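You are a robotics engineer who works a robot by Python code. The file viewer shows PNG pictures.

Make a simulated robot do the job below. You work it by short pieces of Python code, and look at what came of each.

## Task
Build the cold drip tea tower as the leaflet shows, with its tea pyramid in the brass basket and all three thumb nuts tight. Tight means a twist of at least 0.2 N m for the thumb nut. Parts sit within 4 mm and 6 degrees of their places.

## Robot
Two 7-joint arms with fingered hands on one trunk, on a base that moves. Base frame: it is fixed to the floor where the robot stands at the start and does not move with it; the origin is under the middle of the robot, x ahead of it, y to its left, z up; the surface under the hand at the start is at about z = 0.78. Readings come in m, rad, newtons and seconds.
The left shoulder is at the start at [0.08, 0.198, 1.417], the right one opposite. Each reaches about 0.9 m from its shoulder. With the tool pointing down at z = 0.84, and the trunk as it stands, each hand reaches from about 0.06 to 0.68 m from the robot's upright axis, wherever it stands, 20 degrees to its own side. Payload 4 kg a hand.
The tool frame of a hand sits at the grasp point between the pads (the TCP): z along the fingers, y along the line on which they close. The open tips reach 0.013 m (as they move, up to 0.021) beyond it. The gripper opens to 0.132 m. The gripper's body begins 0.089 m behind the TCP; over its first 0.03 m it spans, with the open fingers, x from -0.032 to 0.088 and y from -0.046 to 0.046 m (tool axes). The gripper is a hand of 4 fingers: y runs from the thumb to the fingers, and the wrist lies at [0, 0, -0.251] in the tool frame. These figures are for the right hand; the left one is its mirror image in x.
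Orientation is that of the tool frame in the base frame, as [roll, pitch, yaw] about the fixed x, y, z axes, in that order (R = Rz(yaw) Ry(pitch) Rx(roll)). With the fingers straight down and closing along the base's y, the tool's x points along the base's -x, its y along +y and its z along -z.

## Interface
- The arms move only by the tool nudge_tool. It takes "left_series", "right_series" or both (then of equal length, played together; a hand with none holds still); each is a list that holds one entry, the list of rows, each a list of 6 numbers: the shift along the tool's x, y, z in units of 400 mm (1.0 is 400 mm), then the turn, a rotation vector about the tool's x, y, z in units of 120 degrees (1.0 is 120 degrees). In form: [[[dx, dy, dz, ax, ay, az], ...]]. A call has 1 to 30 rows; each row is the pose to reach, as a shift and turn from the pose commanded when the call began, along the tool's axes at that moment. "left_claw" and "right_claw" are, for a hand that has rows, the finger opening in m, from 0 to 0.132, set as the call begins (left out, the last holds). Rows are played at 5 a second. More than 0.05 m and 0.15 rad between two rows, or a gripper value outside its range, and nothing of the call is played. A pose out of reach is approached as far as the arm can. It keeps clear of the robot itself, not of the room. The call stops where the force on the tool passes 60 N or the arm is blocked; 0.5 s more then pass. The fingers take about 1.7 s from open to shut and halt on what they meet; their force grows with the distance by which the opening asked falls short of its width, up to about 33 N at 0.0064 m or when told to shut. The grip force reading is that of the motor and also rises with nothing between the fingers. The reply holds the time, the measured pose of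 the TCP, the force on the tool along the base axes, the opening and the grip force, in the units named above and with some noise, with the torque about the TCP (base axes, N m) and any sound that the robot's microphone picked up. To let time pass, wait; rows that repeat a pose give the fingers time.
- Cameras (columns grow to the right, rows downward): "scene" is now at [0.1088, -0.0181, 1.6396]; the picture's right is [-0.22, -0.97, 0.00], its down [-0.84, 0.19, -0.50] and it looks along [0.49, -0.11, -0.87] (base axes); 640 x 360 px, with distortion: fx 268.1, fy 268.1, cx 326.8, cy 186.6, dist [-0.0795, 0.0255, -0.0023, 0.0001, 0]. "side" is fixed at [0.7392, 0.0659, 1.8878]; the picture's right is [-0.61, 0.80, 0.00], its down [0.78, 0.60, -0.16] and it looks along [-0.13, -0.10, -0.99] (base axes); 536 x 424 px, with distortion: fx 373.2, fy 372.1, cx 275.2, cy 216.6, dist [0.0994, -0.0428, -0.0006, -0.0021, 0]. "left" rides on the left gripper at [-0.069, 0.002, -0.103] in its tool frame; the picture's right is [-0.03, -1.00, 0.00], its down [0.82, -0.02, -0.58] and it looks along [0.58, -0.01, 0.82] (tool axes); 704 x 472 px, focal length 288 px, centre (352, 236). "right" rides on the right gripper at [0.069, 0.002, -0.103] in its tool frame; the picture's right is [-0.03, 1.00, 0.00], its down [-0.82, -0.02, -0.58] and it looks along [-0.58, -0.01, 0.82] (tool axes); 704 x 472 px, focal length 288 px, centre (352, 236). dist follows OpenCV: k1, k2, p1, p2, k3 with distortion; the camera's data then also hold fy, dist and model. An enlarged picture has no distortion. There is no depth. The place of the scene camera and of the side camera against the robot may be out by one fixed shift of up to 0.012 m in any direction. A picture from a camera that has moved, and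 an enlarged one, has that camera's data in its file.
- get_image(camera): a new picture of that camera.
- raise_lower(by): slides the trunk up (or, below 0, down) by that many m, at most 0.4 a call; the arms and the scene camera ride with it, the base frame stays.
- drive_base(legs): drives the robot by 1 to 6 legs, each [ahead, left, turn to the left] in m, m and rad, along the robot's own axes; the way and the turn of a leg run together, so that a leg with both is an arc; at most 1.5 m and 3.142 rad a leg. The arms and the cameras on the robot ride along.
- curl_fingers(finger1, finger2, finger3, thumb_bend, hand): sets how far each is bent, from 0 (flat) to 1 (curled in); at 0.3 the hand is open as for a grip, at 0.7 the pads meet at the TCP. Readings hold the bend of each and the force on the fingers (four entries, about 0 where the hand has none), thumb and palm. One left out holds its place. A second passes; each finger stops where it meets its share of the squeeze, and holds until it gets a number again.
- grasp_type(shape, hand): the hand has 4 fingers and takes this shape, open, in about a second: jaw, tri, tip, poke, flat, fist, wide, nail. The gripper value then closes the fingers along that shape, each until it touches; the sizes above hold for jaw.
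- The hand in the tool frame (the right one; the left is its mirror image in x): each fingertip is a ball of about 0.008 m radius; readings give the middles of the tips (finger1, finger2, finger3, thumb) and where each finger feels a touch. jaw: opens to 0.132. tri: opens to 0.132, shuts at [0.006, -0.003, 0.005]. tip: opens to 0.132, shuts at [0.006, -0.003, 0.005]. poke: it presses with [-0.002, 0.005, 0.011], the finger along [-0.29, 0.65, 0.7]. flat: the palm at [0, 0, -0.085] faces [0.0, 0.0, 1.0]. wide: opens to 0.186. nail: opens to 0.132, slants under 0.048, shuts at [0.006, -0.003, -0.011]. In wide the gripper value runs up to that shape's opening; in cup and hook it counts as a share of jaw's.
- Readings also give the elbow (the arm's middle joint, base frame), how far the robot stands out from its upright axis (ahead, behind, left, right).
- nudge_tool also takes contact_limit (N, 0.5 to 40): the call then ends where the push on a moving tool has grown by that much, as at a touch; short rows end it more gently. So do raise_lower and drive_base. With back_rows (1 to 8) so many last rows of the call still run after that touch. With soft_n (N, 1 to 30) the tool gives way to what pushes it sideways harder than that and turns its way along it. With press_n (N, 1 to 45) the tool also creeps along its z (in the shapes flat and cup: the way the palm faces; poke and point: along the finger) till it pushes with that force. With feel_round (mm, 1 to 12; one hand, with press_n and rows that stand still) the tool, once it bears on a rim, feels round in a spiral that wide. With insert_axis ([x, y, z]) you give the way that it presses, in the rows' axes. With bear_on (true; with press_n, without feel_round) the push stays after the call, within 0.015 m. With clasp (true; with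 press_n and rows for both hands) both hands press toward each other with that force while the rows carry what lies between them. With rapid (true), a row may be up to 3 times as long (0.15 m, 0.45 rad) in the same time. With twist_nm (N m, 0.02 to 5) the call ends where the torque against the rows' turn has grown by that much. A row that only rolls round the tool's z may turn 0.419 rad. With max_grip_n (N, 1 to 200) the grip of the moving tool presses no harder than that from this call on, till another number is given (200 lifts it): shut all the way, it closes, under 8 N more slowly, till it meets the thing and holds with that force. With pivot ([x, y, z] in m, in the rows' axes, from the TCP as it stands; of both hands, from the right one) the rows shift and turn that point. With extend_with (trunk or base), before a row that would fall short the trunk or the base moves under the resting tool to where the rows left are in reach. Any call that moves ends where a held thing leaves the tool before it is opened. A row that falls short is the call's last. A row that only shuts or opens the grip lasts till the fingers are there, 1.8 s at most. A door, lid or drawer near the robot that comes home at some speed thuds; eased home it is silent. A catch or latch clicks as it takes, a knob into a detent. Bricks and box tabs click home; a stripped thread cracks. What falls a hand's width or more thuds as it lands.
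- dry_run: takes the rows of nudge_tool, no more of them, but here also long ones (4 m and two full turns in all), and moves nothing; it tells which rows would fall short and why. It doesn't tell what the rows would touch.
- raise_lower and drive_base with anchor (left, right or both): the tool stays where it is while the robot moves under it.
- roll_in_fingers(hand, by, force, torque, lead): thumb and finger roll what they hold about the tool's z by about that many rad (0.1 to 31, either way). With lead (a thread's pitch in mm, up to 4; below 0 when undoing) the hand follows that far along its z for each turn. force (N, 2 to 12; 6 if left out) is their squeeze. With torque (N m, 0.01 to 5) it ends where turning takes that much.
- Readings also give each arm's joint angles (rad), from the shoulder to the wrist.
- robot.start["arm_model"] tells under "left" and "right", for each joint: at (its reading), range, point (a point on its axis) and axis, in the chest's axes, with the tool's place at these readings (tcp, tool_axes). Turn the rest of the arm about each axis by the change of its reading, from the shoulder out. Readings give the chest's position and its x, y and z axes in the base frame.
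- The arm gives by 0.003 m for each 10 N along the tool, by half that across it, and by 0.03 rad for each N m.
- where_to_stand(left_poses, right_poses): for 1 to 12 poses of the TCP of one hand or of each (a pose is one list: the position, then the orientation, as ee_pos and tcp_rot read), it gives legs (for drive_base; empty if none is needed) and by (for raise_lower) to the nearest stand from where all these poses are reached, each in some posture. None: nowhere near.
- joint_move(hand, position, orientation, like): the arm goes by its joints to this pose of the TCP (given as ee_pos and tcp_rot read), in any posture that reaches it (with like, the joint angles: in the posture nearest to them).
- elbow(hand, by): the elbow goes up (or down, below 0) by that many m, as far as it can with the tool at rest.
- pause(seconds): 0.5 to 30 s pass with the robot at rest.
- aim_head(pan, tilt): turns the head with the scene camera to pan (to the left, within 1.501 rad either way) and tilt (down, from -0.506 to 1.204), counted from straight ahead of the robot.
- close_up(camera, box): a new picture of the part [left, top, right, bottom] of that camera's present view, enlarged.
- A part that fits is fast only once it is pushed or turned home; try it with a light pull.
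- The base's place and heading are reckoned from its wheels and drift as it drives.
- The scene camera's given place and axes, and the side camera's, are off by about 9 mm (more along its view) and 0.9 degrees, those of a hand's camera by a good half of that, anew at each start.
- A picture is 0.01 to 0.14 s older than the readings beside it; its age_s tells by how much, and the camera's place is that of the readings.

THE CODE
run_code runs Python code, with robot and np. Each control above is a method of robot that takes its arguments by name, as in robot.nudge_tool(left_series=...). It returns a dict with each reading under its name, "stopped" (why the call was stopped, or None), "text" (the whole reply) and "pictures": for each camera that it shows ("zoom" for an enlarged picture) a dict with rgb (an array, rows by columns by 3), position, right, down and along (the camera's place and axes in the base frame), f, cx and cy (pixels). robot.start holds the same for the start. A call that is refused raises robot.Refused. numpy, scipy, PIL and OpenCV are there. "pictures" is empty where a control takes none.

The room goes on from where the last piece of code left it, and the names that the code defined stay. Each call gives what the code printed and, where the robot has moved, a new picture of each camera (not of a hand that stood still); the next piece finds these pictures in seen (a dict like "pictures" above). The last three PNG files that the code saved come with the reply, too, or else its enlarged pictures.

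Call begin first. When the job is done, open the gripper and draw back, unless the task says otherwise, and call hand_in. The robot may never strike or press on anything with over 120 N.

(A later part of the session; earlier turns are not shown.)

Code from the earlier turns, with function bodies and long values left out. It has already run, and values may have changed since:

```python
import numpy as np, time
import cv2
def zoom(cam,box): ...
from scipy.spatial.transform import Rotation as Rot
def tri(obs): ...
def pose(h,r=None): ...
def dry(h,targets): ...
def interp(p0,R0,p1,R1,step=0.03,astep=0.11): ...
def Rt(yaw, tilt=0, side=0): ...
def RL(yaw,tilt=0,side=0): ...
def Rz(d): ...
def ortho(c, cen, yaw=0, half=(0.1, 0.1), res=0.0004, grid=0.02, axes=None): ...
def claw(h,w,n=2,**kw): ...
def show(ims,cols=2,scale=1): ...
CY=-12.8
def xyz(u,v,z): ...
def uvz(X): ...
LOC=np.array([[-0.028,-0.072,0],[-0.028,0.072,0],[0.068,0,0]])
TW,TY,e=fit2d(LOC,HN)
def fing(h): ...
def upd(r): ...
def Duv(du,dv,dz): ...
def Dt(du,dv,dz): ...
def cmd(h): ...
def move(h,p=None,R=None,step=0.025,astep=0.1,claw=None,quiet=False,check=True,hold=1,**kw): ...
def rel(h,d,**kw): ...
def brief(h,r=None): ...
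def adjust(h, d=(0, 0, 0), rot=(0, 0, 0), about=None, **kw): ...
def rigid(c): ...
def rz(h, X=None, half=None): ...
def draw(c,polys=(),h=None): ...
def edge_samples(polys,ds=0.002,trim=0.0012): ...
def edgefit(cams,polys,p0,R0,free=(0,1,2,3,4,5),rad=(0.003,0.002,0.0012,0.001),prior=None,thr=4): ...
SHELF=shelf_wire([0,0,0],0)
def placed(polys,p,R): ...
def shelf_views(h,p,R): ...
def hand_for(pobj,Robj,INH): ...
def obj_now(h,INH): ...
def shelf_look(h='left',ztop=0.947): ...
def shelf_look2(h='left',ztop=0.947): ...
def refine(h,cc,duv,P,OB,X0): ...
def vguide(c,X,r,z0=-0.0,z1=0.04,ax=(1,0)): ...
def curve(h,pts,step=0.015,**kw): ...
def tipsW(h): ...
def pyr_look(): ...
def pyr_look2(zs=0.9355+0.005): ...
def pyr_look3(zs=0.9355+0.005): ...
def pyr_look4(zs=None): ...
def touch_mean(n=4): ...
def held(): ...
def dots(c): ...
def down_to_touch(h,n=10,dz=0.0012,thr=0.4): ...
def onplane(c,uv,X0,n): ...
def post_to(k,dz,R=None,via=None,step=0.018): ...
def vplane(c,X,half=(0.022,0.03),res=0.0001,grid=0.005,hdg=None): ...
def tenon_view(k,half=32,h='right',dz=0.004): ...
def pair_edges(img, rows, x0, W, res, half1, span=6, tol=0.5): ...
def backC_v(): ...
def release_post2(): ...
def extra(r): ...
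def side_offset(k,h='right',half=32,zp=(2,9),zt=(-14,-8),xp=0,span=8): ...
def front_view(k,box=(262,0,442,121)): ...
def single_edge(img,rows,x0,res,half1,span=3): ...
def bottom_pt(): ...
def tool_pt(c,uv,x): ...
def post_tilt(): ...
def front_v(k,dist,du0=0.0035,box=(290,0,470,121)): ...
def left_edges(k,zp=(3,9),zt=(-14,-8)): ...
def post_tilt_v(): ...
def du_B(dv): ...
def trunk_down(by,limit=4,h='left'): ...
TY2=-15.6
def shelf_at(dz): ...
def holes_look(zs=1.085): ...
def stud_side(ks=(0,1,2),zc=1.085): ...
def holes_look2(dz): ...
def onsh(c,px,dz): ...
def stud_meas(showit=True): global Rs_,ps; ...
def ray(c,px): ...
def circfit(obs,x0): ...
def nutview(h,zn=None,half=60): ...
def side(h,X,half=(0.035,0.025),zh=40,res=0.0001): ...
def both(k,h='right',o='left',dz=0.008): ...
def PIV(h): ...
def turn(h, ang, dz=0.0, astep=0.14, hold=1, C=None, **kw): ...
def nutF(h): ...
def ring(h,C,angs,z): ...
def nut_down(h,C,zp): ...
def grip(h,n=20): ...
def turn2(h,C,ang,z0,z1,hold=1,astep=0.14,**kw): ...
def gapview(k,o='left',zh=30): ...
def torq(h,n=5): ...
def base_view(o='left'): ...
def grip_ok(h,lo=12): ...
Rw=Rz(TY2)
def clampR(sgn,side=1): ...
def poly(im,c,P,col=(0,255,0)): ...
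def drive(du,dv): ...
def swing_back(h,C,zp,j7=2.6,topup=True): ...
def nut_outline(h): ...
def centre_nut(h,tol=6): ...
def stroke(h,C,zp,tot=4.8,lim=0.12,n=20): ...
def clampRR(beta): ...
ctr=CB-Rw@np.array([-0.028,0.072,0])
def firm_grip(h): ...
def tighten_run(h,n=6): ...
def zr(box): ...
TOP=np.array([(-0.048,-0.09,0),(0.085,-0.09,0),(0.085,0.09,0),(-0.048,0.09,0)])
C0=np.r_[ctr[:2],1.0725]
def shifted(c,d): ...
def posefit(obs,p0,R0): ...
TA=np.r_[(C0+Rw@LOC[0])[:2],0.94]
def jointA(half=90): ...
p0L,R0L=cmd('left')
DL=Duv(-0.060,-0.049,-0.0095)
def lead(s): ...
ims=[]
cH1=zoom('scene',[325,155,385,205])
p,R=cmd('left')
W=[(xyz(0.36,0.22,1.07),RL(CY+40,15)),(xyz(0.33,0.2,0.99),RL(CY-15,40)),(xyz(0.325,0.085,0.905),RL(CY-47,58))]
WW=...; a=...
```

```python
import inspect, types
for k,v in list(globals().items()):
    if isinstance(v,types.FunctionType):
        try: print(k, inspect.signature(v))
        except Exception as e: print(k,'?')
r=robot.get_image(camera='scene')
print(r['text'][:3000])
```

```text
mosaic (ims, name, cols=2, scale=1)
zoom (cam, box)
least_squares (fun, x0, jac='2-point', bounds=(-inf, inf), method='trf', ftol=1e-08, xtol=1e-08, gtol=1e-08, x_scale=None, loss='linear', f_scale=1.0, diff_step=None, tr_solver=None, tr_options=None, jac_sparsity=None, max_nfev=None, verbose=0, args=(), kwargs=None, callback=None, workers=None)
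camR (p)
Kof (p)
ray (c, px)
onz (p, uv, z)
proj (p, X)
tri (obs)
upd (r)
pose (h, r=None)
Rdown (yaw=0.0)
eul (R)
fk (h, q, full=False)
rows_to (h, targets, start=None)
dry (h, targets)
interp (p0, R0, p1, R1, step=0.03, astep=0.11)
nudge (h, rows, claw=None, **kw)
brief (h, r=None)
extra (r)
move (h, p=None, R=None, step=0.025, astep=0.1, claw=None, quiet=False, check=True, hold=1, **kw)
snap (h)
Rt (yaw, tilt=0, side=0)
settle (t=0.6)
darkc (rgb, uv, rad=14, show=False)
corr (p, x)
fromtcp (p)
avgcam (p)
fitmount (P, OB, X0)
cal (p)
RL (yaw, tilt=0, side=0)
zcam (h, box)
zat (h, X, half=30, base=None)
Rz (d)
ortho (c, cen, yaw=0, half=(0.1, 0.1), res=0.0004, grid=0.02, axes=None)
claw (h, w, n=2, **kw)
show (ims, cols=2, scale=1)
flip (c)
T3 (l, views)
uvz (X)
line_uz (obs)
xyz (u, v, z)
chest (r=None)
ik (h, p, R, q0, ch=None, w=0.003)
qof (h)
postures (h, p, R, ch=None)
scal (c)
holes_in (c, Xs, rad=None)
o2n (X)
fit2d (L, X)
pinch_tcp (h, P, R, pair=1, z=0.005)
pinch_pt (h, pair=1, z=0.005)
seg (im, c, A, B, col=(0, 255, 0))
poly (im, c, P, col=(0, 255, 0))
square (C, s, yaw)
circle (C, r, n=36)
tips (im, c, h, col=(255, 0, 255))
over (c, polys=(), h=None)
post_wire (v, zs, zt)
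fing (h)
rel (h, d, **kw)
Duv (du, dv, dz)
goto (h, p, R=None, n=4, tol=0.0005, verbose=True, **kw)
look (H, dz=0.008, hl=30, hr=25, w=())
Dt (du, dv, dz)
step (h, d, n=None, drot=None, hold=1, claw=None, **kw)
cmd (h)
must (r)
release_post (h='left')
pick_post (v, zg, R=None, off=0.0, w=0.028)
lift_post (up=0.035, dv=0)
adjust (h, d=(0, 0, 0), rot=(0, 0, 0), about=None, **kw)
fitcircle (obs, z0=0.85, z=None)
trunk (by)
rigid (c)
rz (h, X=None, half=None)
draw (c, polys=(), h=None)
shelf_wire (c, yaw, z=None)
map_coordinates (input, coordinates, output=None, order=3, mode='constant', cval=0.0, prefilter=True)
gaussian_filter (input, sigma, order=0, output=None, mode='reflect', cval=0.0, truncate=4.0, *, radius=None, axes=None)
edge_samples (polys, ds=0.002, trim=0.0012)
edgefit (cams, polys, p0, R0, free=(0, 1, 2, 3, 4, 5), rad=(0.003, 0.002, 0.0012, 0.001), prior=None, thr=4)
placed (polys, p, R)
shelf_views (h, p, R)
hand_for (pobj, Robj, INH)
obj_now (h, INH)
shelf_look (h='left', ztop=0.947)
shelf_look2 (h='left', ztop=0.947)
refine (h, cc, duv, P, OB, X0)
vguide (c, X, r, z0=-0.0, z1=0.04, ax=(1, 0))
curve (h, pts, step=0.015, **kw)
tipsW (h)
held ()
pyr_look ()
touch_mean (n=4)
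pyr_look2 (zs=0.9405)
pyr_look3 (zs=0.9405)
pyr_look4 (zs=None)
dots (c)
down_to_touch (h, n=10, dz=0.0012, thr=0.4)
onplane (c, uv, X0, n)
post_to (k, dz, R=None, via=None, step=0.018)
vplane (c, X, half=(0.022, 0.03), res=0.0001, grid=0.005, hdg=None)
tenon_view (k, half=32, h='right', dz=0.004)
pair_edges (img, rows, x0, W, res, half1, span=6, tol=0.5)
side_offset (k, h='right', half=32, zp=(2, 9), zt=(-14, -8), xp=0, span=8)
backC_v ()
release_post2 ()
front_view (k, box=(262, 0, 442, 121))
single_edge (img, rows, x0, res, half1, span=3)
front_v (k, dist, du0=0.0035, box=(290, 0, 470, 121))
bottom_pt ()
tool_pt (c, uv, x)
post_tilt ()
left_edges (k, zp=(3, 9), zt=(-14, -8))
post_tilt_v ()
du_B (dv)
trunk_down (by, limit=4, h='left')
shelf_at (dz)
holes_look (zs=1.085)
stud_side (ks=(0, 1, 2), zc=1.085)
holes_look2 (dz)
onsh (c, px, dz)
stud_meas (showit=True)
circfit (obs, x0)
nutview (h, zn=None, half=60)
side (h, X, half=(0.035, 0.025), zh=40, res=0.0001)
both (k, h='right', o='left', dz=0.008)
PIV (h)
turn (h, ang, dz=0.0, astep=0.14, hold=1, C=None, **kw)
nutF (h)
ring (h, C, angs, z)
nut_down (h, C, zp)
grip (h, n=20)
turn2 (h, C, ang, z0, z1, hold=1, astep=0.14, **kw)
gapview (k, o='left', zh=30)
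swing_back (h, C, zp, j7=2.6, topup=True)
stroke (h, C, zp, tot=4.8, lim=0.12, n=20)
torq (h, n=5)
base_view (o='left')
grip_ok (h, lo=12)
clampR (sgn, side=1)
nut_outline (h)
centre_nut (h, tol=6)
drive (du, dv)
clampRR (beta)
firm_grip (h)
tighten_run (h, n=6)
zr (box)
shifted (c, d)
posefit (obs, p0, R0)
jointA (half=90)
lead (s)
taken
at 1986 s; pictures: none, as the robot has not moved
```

```python
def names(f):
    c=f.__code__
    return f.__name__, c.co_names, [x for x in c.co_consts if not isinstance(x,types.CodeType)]
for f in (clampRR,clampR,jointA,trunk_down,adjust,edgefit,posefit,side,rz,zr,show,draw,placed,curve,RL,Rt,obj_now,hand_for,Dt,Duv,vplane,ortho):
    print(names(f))
brief('left');brief('right')
ims=[robot.get_image(camera=k)['pictures'][k]['rgb'] for k in ('scene','side','left','right')]
show(ims,cols=2)
```

```text
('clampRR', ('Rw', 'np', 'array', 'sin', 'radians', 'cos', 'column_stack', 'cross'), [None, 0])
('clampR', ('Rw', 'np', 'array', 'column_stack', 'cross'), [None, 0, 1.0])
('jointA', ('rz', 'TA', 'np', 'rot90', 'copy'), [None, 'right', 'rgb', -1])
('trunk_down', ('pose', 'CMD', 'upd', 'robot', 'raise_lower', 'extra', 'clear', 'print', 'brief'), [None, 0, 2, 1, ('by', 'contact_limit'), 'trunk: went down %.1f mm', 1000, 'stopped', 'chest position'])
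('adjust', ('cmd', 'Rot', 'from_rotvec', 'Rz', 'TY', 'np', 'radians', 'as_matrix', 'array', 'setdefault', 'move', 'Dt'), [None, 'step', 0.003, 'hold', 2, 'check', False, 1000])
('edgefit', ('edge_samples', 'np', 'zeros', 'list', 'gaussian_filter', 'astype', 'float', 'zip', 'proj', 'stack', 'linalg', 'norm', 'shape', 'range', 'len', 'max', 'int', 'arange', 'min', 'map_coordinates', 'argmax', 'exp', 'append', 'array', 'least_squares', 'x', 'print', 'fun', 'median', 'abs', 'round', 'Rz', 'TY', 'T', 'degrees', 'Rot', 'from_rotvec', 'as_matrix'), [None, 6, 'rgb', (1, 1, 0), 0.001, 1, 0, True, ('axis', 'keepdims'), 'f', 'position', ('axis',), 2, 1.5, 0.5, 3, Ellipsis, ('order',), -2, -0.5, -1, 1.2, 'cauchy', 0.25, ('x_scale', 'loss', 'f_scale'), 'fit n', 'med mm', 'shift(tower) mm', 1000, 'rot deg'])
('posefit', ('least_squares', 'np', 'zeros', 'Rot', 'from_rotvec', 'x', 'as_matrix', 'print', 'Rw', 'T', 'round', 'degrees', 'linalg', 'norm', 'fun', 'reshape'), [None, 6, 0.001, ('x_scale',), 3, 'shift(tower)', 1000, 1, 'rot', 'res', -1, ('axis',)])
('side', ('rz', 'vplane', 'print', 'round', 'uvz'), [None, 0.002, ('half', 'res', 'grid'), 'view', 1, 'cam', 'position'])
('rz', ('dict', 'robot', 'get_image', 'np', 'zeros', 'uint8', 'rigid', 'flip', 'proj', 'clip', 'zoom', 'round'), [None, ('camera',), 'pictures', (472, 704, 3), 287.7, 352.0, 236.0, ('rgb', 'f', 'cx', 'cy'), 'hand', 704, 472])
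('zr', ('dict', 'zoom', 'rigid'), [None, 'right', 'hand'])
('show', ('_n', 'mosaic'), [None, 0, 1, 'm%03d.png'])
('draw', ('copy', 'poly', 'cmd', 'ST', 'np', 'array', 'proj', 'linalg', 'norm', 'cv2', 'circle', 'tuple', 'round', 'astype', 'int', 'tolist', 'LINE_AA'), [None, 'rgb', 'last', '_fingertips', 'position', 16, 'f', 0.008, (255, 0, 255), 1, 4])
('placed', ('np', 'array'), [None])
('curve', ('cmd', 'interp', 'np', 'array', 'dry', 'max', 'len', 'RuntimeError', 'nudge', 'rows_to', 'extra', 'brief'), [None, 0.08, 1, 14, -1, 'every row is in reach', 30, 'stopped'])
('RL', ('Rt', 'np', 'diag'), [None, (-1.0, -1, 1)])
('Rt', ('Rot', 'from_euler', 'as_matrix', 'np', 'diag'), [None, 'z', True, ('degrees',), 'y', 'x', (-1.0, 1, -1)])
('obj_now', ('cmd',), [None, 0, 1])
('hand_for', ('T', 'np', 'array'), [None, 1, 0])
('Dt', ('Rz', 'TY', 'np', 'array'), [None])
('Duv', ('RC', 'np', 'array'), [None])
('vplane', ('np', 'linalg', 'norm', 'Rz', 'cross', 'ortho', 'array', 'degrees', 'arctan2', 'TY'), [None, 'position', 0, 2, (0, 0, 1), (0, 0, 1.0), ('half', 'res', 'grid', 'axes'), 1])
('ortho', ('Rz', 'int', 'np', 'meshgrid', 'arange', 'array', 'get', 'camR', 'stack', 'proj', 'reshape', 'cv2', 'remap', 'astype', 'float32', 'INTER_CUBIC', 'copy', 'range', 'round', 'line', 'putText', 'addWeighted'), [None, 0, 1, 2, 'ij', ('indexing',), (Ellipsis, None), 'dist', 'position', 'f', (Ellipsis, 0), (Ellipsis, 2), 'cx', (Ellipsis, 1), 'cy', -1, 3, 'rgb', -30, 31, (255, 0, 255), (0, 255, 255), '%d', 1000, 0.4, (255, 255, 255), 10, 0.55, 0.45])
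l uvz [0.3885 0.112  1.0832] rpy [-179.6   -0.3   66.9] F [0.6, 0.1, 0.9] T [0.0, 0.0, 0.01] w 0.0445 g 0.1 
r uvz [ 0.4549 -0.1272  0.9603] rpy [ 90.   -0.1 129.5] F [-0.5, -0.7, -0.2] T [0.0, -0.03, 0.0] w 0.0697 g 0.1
at 1986 s; pictures: m251.png
```

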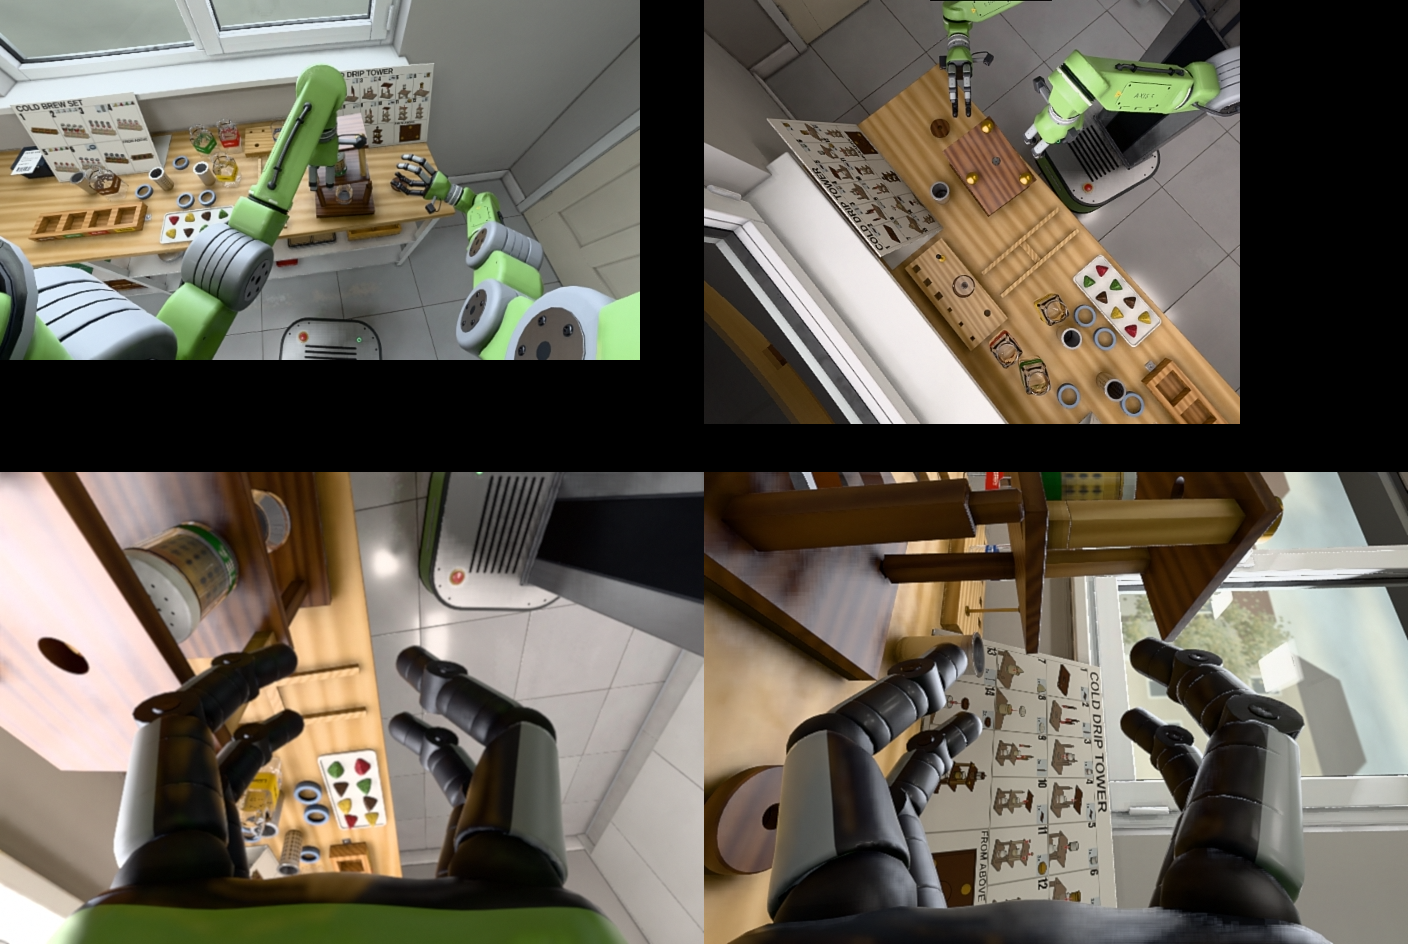

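```python
rel('left',Duv(-0.03,0.005,0),contact_limit=4)
curve('left',[(xyz(0.345,0.22,1.07),RL(CY+40,15)),(xyz(0.33,0.2,0.99),RL(CY-15,40)),(xyz(0.325,0.085,0.905),RL(CY-47,58))])
brief('right')
```

```text
l uvz [0.3594 0.1162 1.0836] rpy [-179.6   -0.2   66.9] F [0.2, 0.0, -0.5] T [-0.01, -0.03, 0.0] w 0.0445 g 0.1 
l uvz [0.325  0.0839 0.9062] rpy [179.6 -58.2 -59.2] F [0.6, -0.8, 1.4] T [-0.01, -0.03, -0.03] w 0.0445 g 0.1 
r uvz [ 0.4548 -0.1281  0.9589] rpy [ 90.   -0.1 129.5] F [0.5, -0.4, 0.0] T [-0.03, -0.05, -0.04] w 0.0697 g 0.1
at 1996 s; pictures: scene, left, side
```

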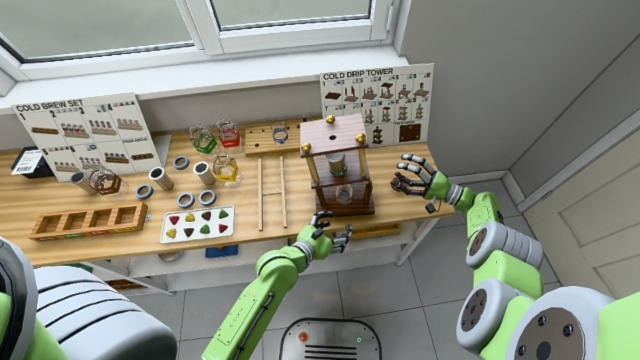

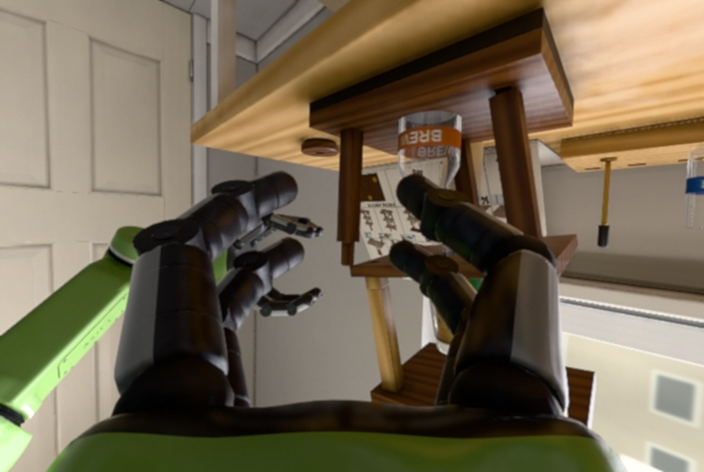

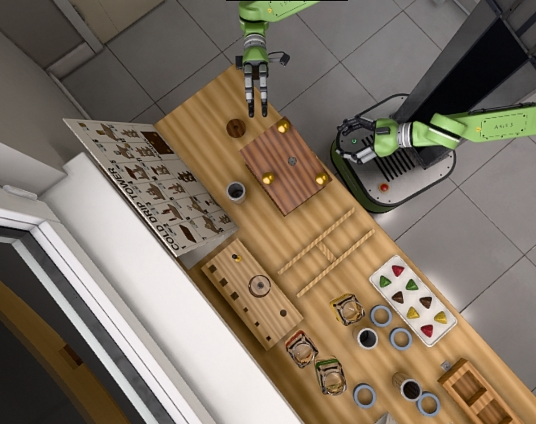

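```python
claw('left',0.125)
cL=rz('left',xyz(0.455,0.02,0.92),150)
cL2=rz('left',TA,45)
print(uvz(cL['position']), uvz(TA), cL['rgb'].shape)
cR,imR=jointA(60)
show([cL['rgb'],cL2['rgb']],cols=2)
show([imR],cols=1)
```

```text
[0.2333 0.1847 0.9028] [ 0.4413 -0.036   0.94  ] (472, 704, 3)
at 1997 s; pictures: scene, left, side, m252.png, m253.png
```

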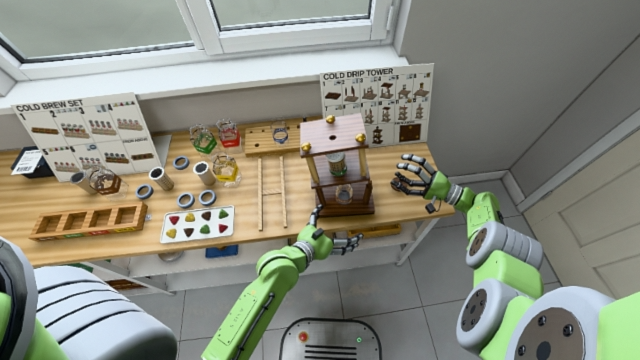

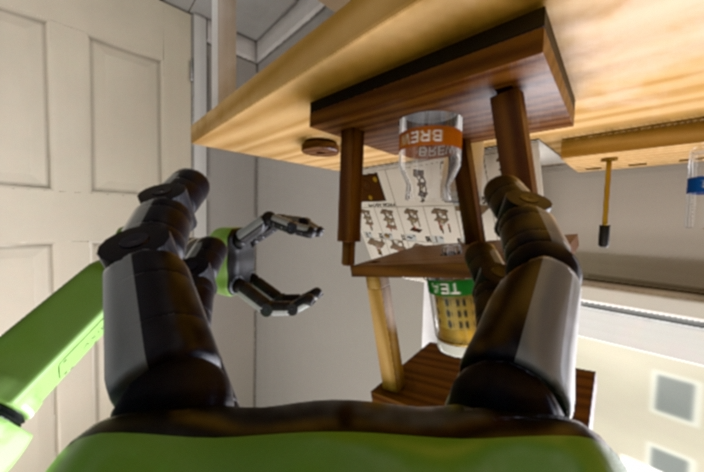

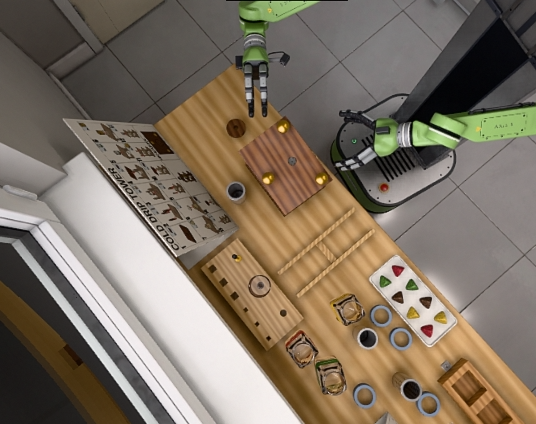

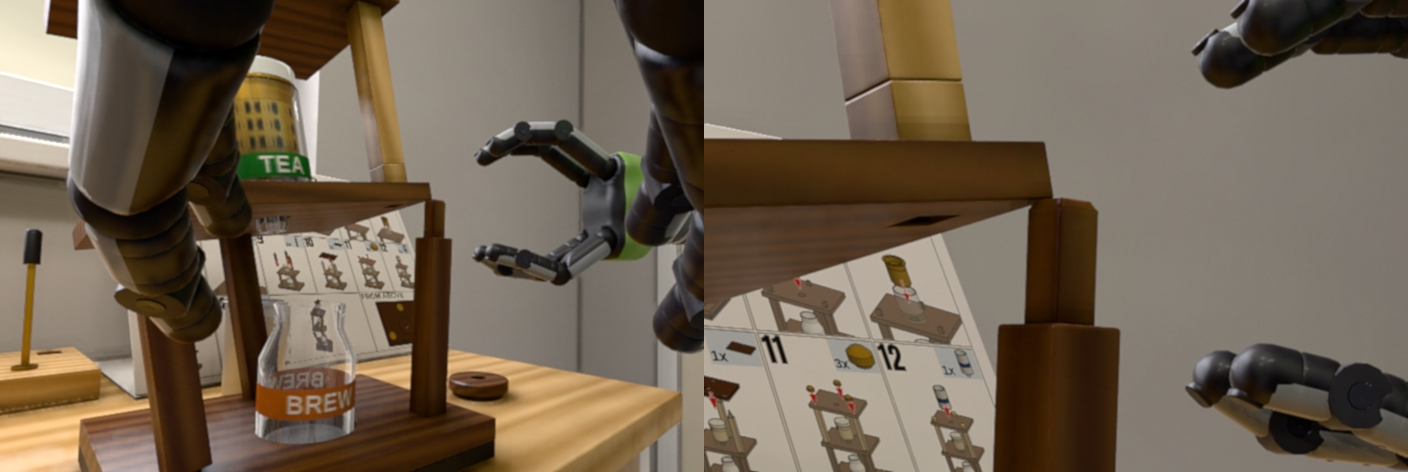

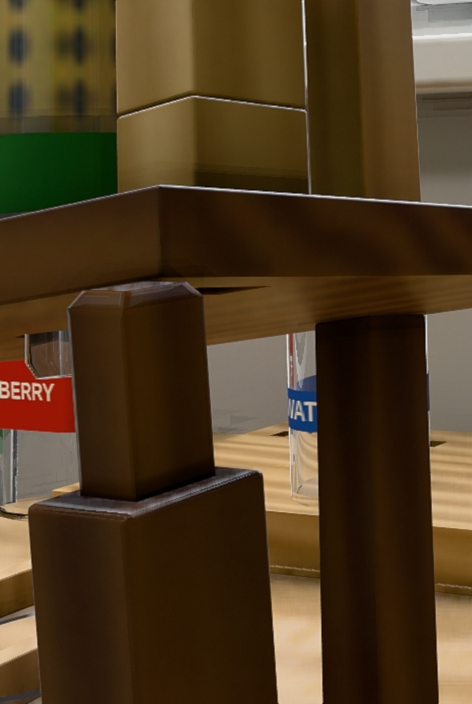

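```python
print(len(SHELF),[np.array(p).shape for p in SHELF]); print(np.round(np.array(SHELF[0])*1000,1)); print(np.round(np.array(SHELF[1])*1000,1))
print(len(TOP),[np.array(p).shape for p in TOP])
print(LOC, C0, uvz(C0), ctr, TY, TY2, CY)
import dis
dis.dis(posefit.__code__.co_consts[1] if isinstance(posefit.__code__.co_consts[1],types.CodeType) else posefit)
```

```text
5 [(4, 3), (36, 3), (4, 3), (4, 3), (4, 3)]
[[ 85.  90.   0.]
 [ 85. -90.   0.]
 [-48. -90.   0.]
 [-48.  90.   0.]]
[[ 9.7  0.   0. ]
 [ 9.6  1.7  0. ]
 [ 9.1  3.3  0. ]
 [ 8.4  4.8  0. ]
 [ 7.4  6.2  0. ]
 [ 6.2  7.4  0. ]
 [ 4.9  8.4  0. ]
 [ 3.3  9.1  0. ]
 [ 1.7  9.6  0. ]
 [ 0.   9.7  0. ]
 [-1.7  9.6  0. ]
 [-3.3  9.1  0. ]
 [-4.8  8.4  0. ]
 [-6.2  7.4  0. ]
 [-7.4  6.2  0. ]
 [-8.4  4.8  0. ]
 [-9.1  3.3  0. ]
 [-9.6  1.7  0. ]
 [-9.7  0.   0. ]
 [-9.6 -1.7  0. ]
 [-9.1 -3.3  0. ]
 [-8.4 -4.8  0. ]
 [-7.4 -6.2  0. ]
 [-6.2 -7.4  0. ]
 [-4.9 -8.4  0. ]
 [-3.3 -9.1  0. ]
 [-1.7 -9.6  0. ]
 [-0.  -9.7  0. ]
 [ 1.7 -9.6  0. ]
 [ 3.3 -9.1  0. ]
 [ 4.9 -8.4  0. ]
 [ 6.2 -7.4  0. ]
 [ 7.4 -6.2  0. ]
 [ 8.4 -4.9  0. ]
 [ 9.1 -3.3  0. ]
 [ 9.6 -1.7  0. ]]
4 [(3,), (3,), (3,), (3,)]
[[-0.028 -0.072  0.   ]
 [-0.028  0.072  0.   ]
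 [ 0.068  0.     0.   ]] [ 0.4703 -0.0682  1.0725] [0.473  0.0344 1.0725] [ 0.4703 -0.0682  1.084 ] -16.018170588452303 -15.6 -12.8
  --           COPY_FREE_VARS           3

  14           RESUME                   0

  15           LOAD_GLOBAL              0 (Rot)
               LOAD_ATTR                3 (from_rotvec + NULL|self)
               LOAD_FAST                0 (x)
               LOAD_CONST               1 (3)
               LOAD_CONST               0 (None)
               BINARY_SLICE
               CALL                     1
               LOAD_ATTR                5 (as_matrix + NULL|self)
               CALL                     0
               LOAD_DEREF               9 (R0)
               BINARY_OP                4 (@)
               STORE_FAST               1 (R)
               BUILD_LIST               0
               STORE_FAST               2 (out)

  16           LOAD_DEREF              10 (obs)
               GET_ITER
       L1:     FOR_ITER                91 (to L2)
               UNPACK_SEQUENCE          3
               STORE_FAST_STORE_FAST   52 (c, q)
               STORE_FAST               5 (px_)

  17           LOAD_DEREF              11 (p0)
               LOAD_FAST                0 (x)
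               LOAD_CONST               0 (None)
               LOAD_CONST               1 (3)
               BINARY_SLICE
               BINARY_OP                0 (+)
               LOAD_FAST                1 (R)
               LOAD_GLOBAL              6 (np)
               LOAD_ATTR                9 (array + NULL|self)
               LOAD_FAST                4 (q)
               CALL                     1
               BINARY_OP                4 (@)
               BINARY_OP                0 (+)
               STORE_FAST               6 (X)
               LOAD_GLOBAL             11 (ray + NULL)
               LOAD_FAST_LOAD_FAST     53 (c, px_)
               CALL                     2
               UNPACK_SEQUENCE          2
               STORE_FAST_STORE_FAST  120 (o, d)
               LOAD_FAST                2 (out)
               LOAD_GLOBAL             13 (list + NULL)
               LOAD_GLOBAL              6 (np)
               LOAD_ATTR               15 (cross + NULL|self)
               LOAD_FAST_LOAD_FAST    103 (X, o)
               BINARY_OP               10 (-)
               LOAD_FAST                8 (d)
               CALL                     2
               LOAD_CONST               2 (1000)
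               BINARY_OP                5 (*)
               CALL                     1
               BINARY_OP               13 (+=)
               STORE_FAST               2 (out)
               JUMP_BACKWARD           93 (to L1)

  16   L2:     END_FOR
               POP_TOP

  18           LOAD_FAST                2 (out)
               RETURN_VALUE
at 1997 s; pictures: none, as the robot has not moved
```

```python
cRw=rz('right',xyz(0.49,-0.04,0.94),130)
imRw=np.rot90(cRw['rgb'],-1).copy()
def unr(px): return (px[1],471-px[0])
S1=C0.copy(); S1[2]=0.935
obs=[(cL2,(-0.048,-0.09,0),(341,142)),(cL2,(-0.048,-0.09,-0.012),(349,198)),
     (cR,(-0.048,-0.09,0),unr((160,186))),(cR,(-0.048,-0.09,-0.012),unr((161,277))),
     (cL2,(-0.028,-0.072,-0.012),(221,220.5)),(cL,(0.085,0.09,-0.012),(72,247))]
ax=Rw@np.array([-0.8,0.6,0])
Rg=Rot.from_rotvec(ax*np.radians(10)).as_matrix()@Rw
print((Rg@np.array([-0.028,-0.072,0]))[2])
res=posefit(obs,S1+Rw@np.array([0.01,0.01,0.01]),Rg)
print(res)
show([imRw],cols=1)
```

```text
0.012919424418419615
shift(tower) [ 9.6 10.7 -1.8] rot [ 2.1  3.  -1.8] res [1.4 1.  1.5 1.6 0.8 0.1]
(array([ 0.4947, -0.0536,  0.9432]), array([[ 0.9419,  0.2838,  0.1798],
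       [-0.2972,  0.9534,  0.0516],
       [-0.1568, -0.1021,  0.9823]]))
at 1997 s; pictures: m254.png
```

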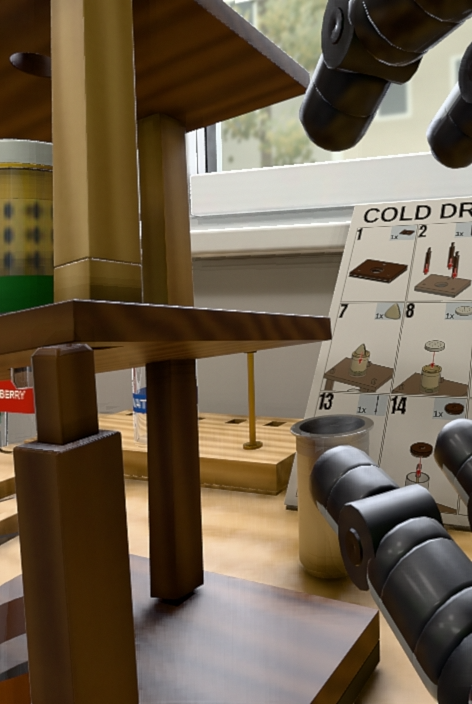

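```python
obs2=obs+[(cRw,(0.085,-0.09,0),unr((330,317))),(cRw,(0.085,-0.09,-0.012),unr((331,340))),
  (cRw,(-0.048,-0.09,0),unr((74,302))),(cRw,(-0.048,-0.09,-0.012),unr((74,340)))]
pS,RS=posefit(obs2,res[0],res[1])
def tw(X): return Rw.T@(np.array(X)-np.array([C0[0],C0[1],0]))*1000
def fromtw(a,b,z): return np.array([C0[0],C0[1],0])+Rw@np.array([a,b,z])/1000
for nm,q in (('A',(-.028,-.072,-.012)),('B',(-.028,.072,-.012)),('C',(.068,0,-.012)),('clamp',(.035,-.074,-.006))):
    print(nm,tw(pS+RS@np.array(q)).round(1))
print('normal',(Rw.T@RS[:,2]).round(3),'yaw',np.degrees(np.arctan2((Rw.T@RS[:,0])[1],(Rw.T@RS[:,0])[0])))
UNDER=[np.array(p)+np.array([0,0,-0.012]) for p in SHELF]
W=placed([SHELF[0]]+UNDER,pS,RS)
# tenon top centre
Xt=tri([(cL2,(359,203)),(cR,unr((135,293)))]); print(Xt)
Xs=tri([(cL2,(356,324)),(cR,unr((146,487)))]); print(Xs)
show([draw(cL2,W),draw(cL,W)],cols=2)
show([np.rot90(draw(cR,W),-1).copy(),np.rot90(draw(cRw,W),-1).copy()],cols=2)
```

```text
shift(tower) [-0.6  0.2 -0.8] rot [-2.4 -3.   0.8] res [1.8 1.2 1.  1.3 1.4 0.1 0.3 0.3 0.3 1.7]
A [-10.9 -51.3 943.8]
B [ -9.4  91.2 923.2]
C [ 85.3  17.5 923.6]
clamp [ 52.3 -54.  943.5]
normal [0.106 0.142 0.984] yaw -1.4576279767200273
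(array([ 0.4192, -0.1246,  0.947 ]), [1.1, 1.1])
(array([ 0.4196, -0.125 ,  0.9227]), [0.9, 0.9])
at 1997 s; pictures: m255.png, m256.png
```

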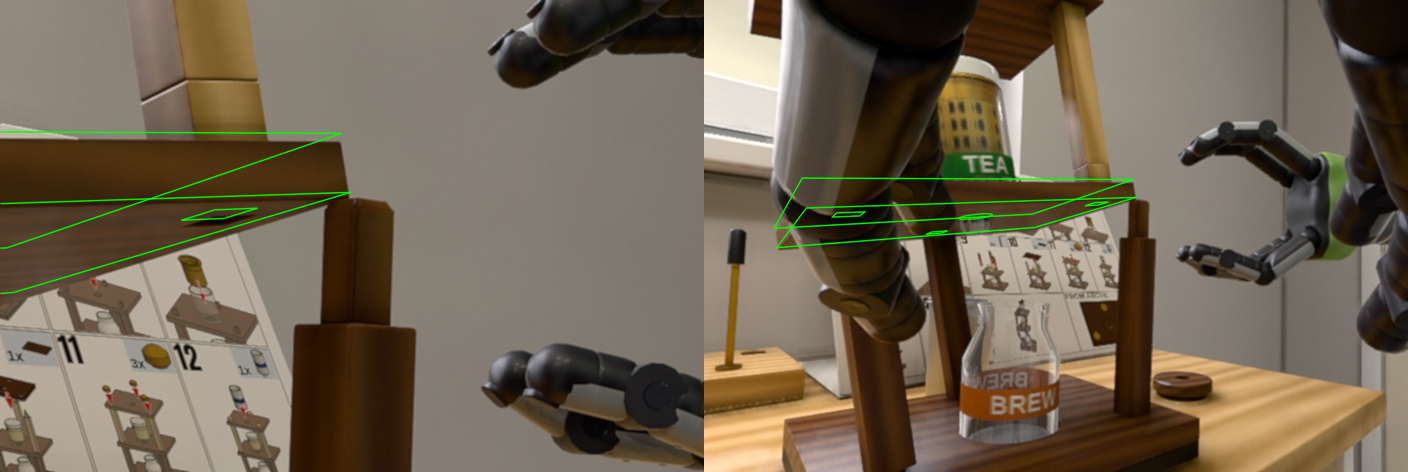

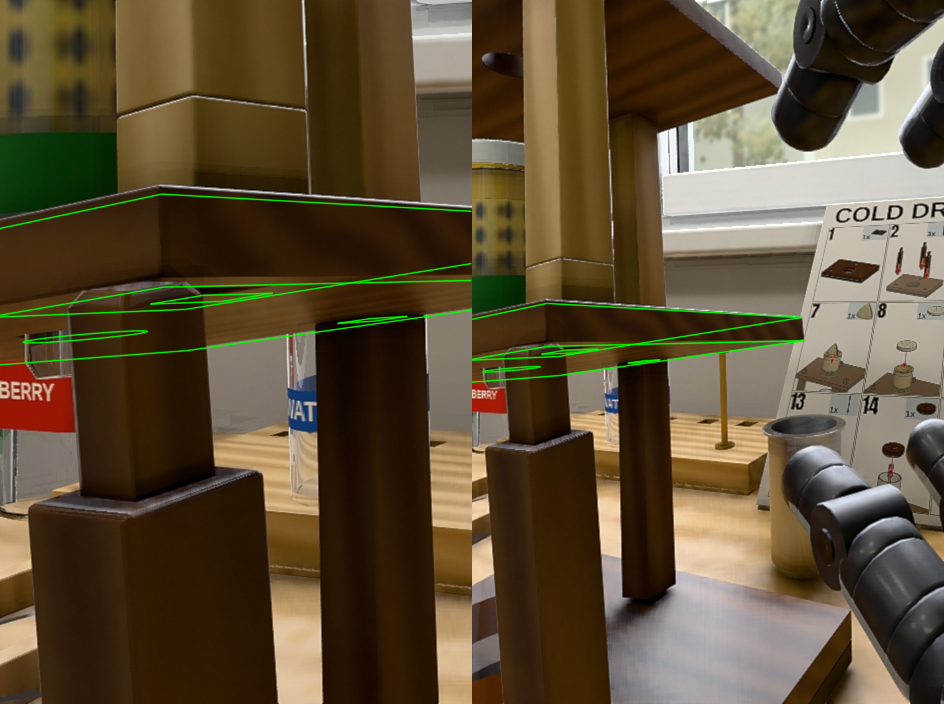

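```python
R0_=clampRR(35); print((Rw.T@R0_).round(2))
Rc=Rot.from_rotvec(ax*np.radians(7)).as_matrix()@R0_
print((Rw.T@Rc).round(3))
PC=pS+RS@np.array([0.036,-0.074,-0.006])+np.array([0,0,0.001])
print(tw(PC))
print(dry('right',[(PC-0.06*Rc[:,2],Rc),(PC,Rc),(PC+Rw@np.array([-0.025,-0.018,0.003]),Rc),(PC+Rw@np.array([-0.025,-0.018,-0.016]),Rc)]))
move('right',PC-0.06*Rc[:,2],Rc,step=0.008,contact_limit=3)
brief('left')
cRw=rz('right',xyz(0.49,-0.04,0.94),160)
cL=rz('left',xyz(0.48,-0.04,0.93),80)
show([np.rot90(draw(cRw,W),-1).copy(),draw(cL,W)],cols=2)
```

```text
[[-0.82  0.    0.57]
 [ 0.57  0.    0.82]
 [ 0.    1.    0.  ]]
[[-0.819  0.073  0.569]
 [ 0.574  0.097  0.813]
 [ 0.004  0.993 -0.122]]
[ 53.3429 -54.0741 944.4187]
every row is in reach
r uvz [ 0.4847 -0.0702  0.95  ] rpy [ 97.   -0.2 129.4] F [0.1, 0.6, -0.5] T [0.0, -0.01, 0.02] w 0.0697 g 0.1 
l uvz [0.3248 0.0836 0.9067] rpy [179.5 -58.2 -59.2] F [-0.5, -0.3, -0.2] T [0.04, -0.01, 0.03] w 0.1267 g 0.0
at 2001 s; pictures: scene, right, side, m257.png
```

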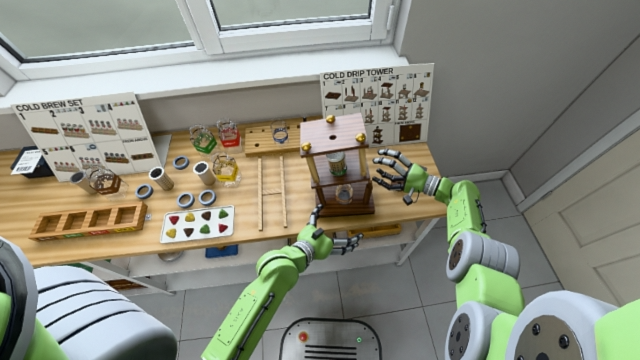

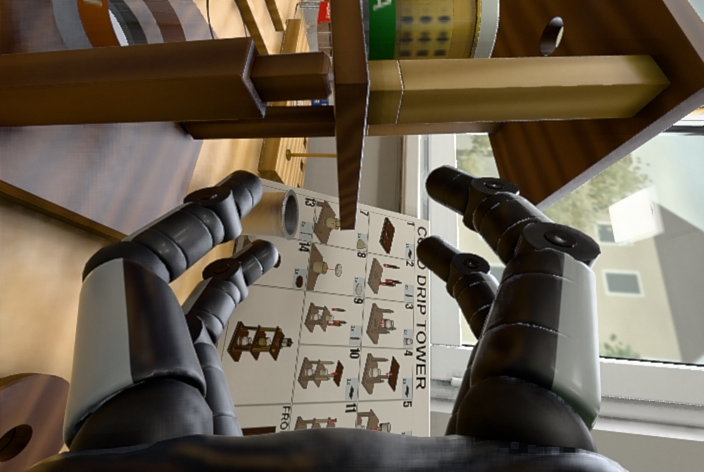

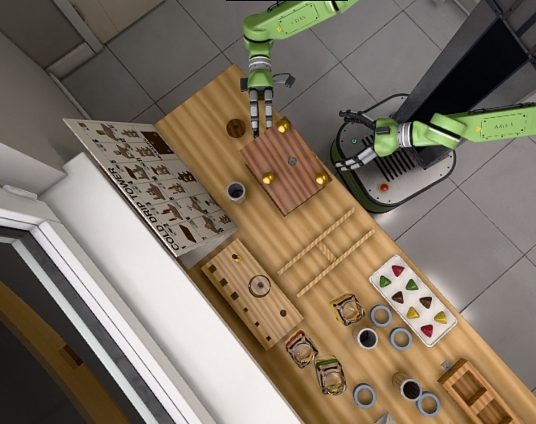

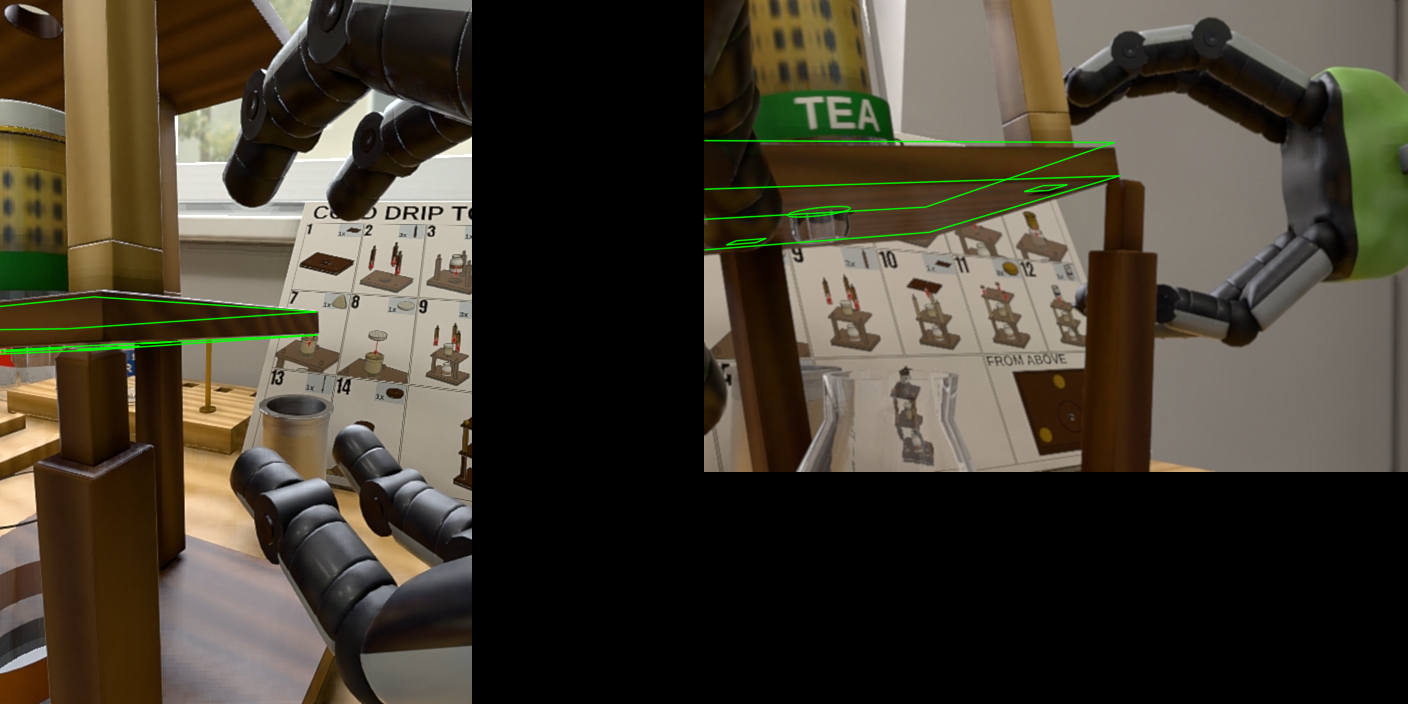

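```python
claw('right',0.045)
move('right',PC,Rc,step=0.006,contact_limit=2)
claw('right',0.028)
brief('right');fing('right')
cRw=rz('right',PC,200)
cL=rz('left',xyz(0.48,-0.03,0.94),55)
show([np.rot90(draw(cRw,W),-1).copy(),draw(cL,W)],cols=2)
```

```text
r uvz [ 0.5242 -0.0221  0.9432] rpy [ 97.   -0.3 129.4] F [-0.2, 0.0, 0.8] T [0.03, 0.01, 0.02] w 0.0452 g 0.0 
r uvz [ 0.5244 -0.022   0.9431] rpy [ 97.   -0.3 129.4] F [0.6, -0.1, -0.3] T [0.01, 0.01, 0.01] w 0.0267 g 0.0 
   w 0.0267 g 0.0 ff [0.0, 0.0, 0.1, 0.0, 0.0, 0.1] tips [[0.0174, 0.0221, 0.0064], [-0.0181, 0.0219, 0.0058], [-0.0177, -0.0233, 0.0063], [0.0178, -0.0218, 0.006]] []
at 2007 s; pictures: scene, right, side, m258.png
```

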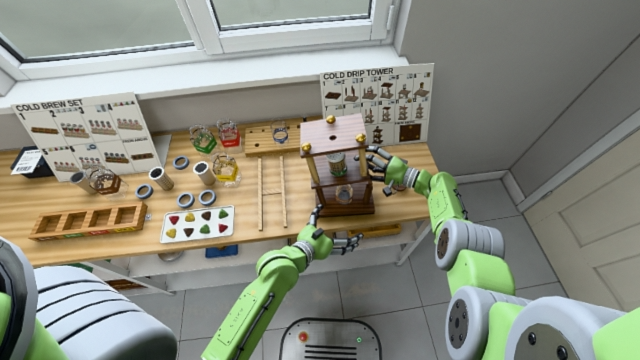

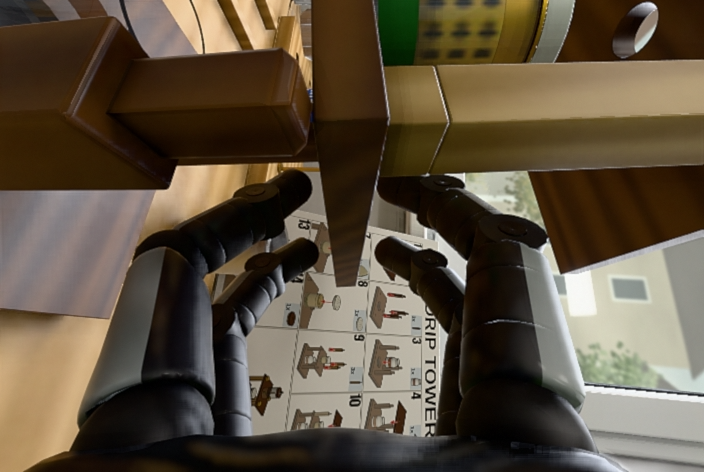

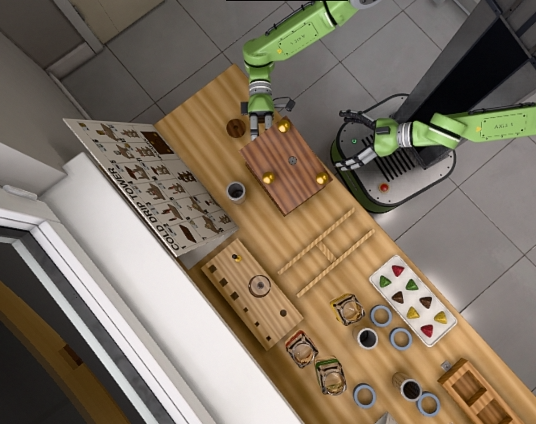

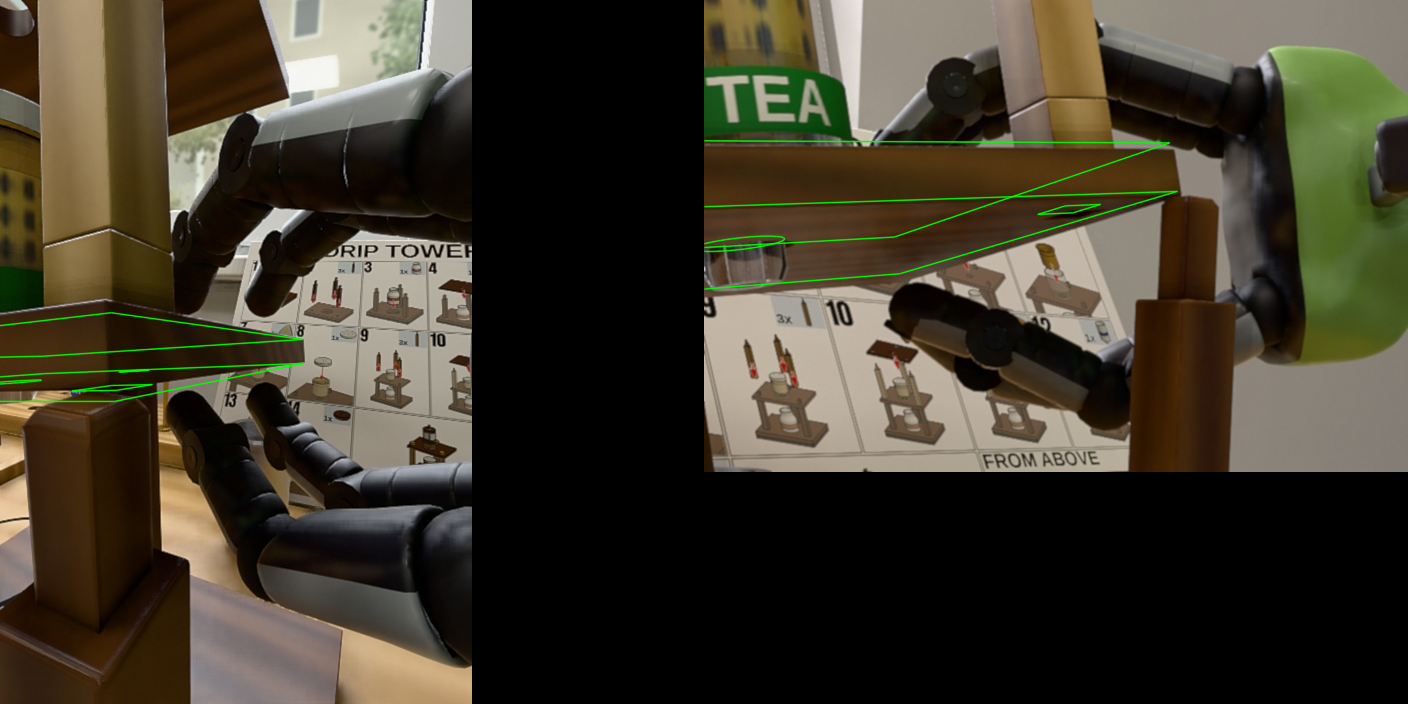

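```python
adjust('right',(0,0,2))
claw('right',0.0,n=6,max_grip_n=8)
brief('right');fing('right')
cRw=rz('right',PC,200)
cL=rz('left',xyz(0.48,-0.03,0.94),55)
show([np.rot90(draw(cRw,W),-1).copy(),draw(cL,W)],cols=2)
```

```text
r uvz [ 0.5233 -0.0214  0.9447] rpy [ 97.   -0.2 129.4] F [0.5, 0.0, 0.3] T [-0.02, -0.04, -0.03] w 0.0277 g 0.1 
r uvz [ 0.5233 -0.0218  0.9448] rpy [ 96.9  -0.2 129.5] F [-0.2, -0.1, -0.1] T [-0.01, 0.01, 0.03] w 0.0093 g 7.6 
   w 0.0093 g 7.6 ff [8.0, 6.8, 7.3, 0.0, 7.1, 0.0] tips [[0.0177, 0.0087, 0.0051], [-0.0176, 0.0095, 0.0046], [-0.018, -0.0147, 0.005], [0.0174, -0.0131, 0.0055]] [('right_touch', [[0.0183, 0.0031, 0.0048], [-0.0176, 0.0033, 0.0053], [-0.0184, -0.0092, 0.0062], [0.0179, -0.0095, 0.0048]])]
at 2010 s; pictures: scene, right, side, m259.png
```

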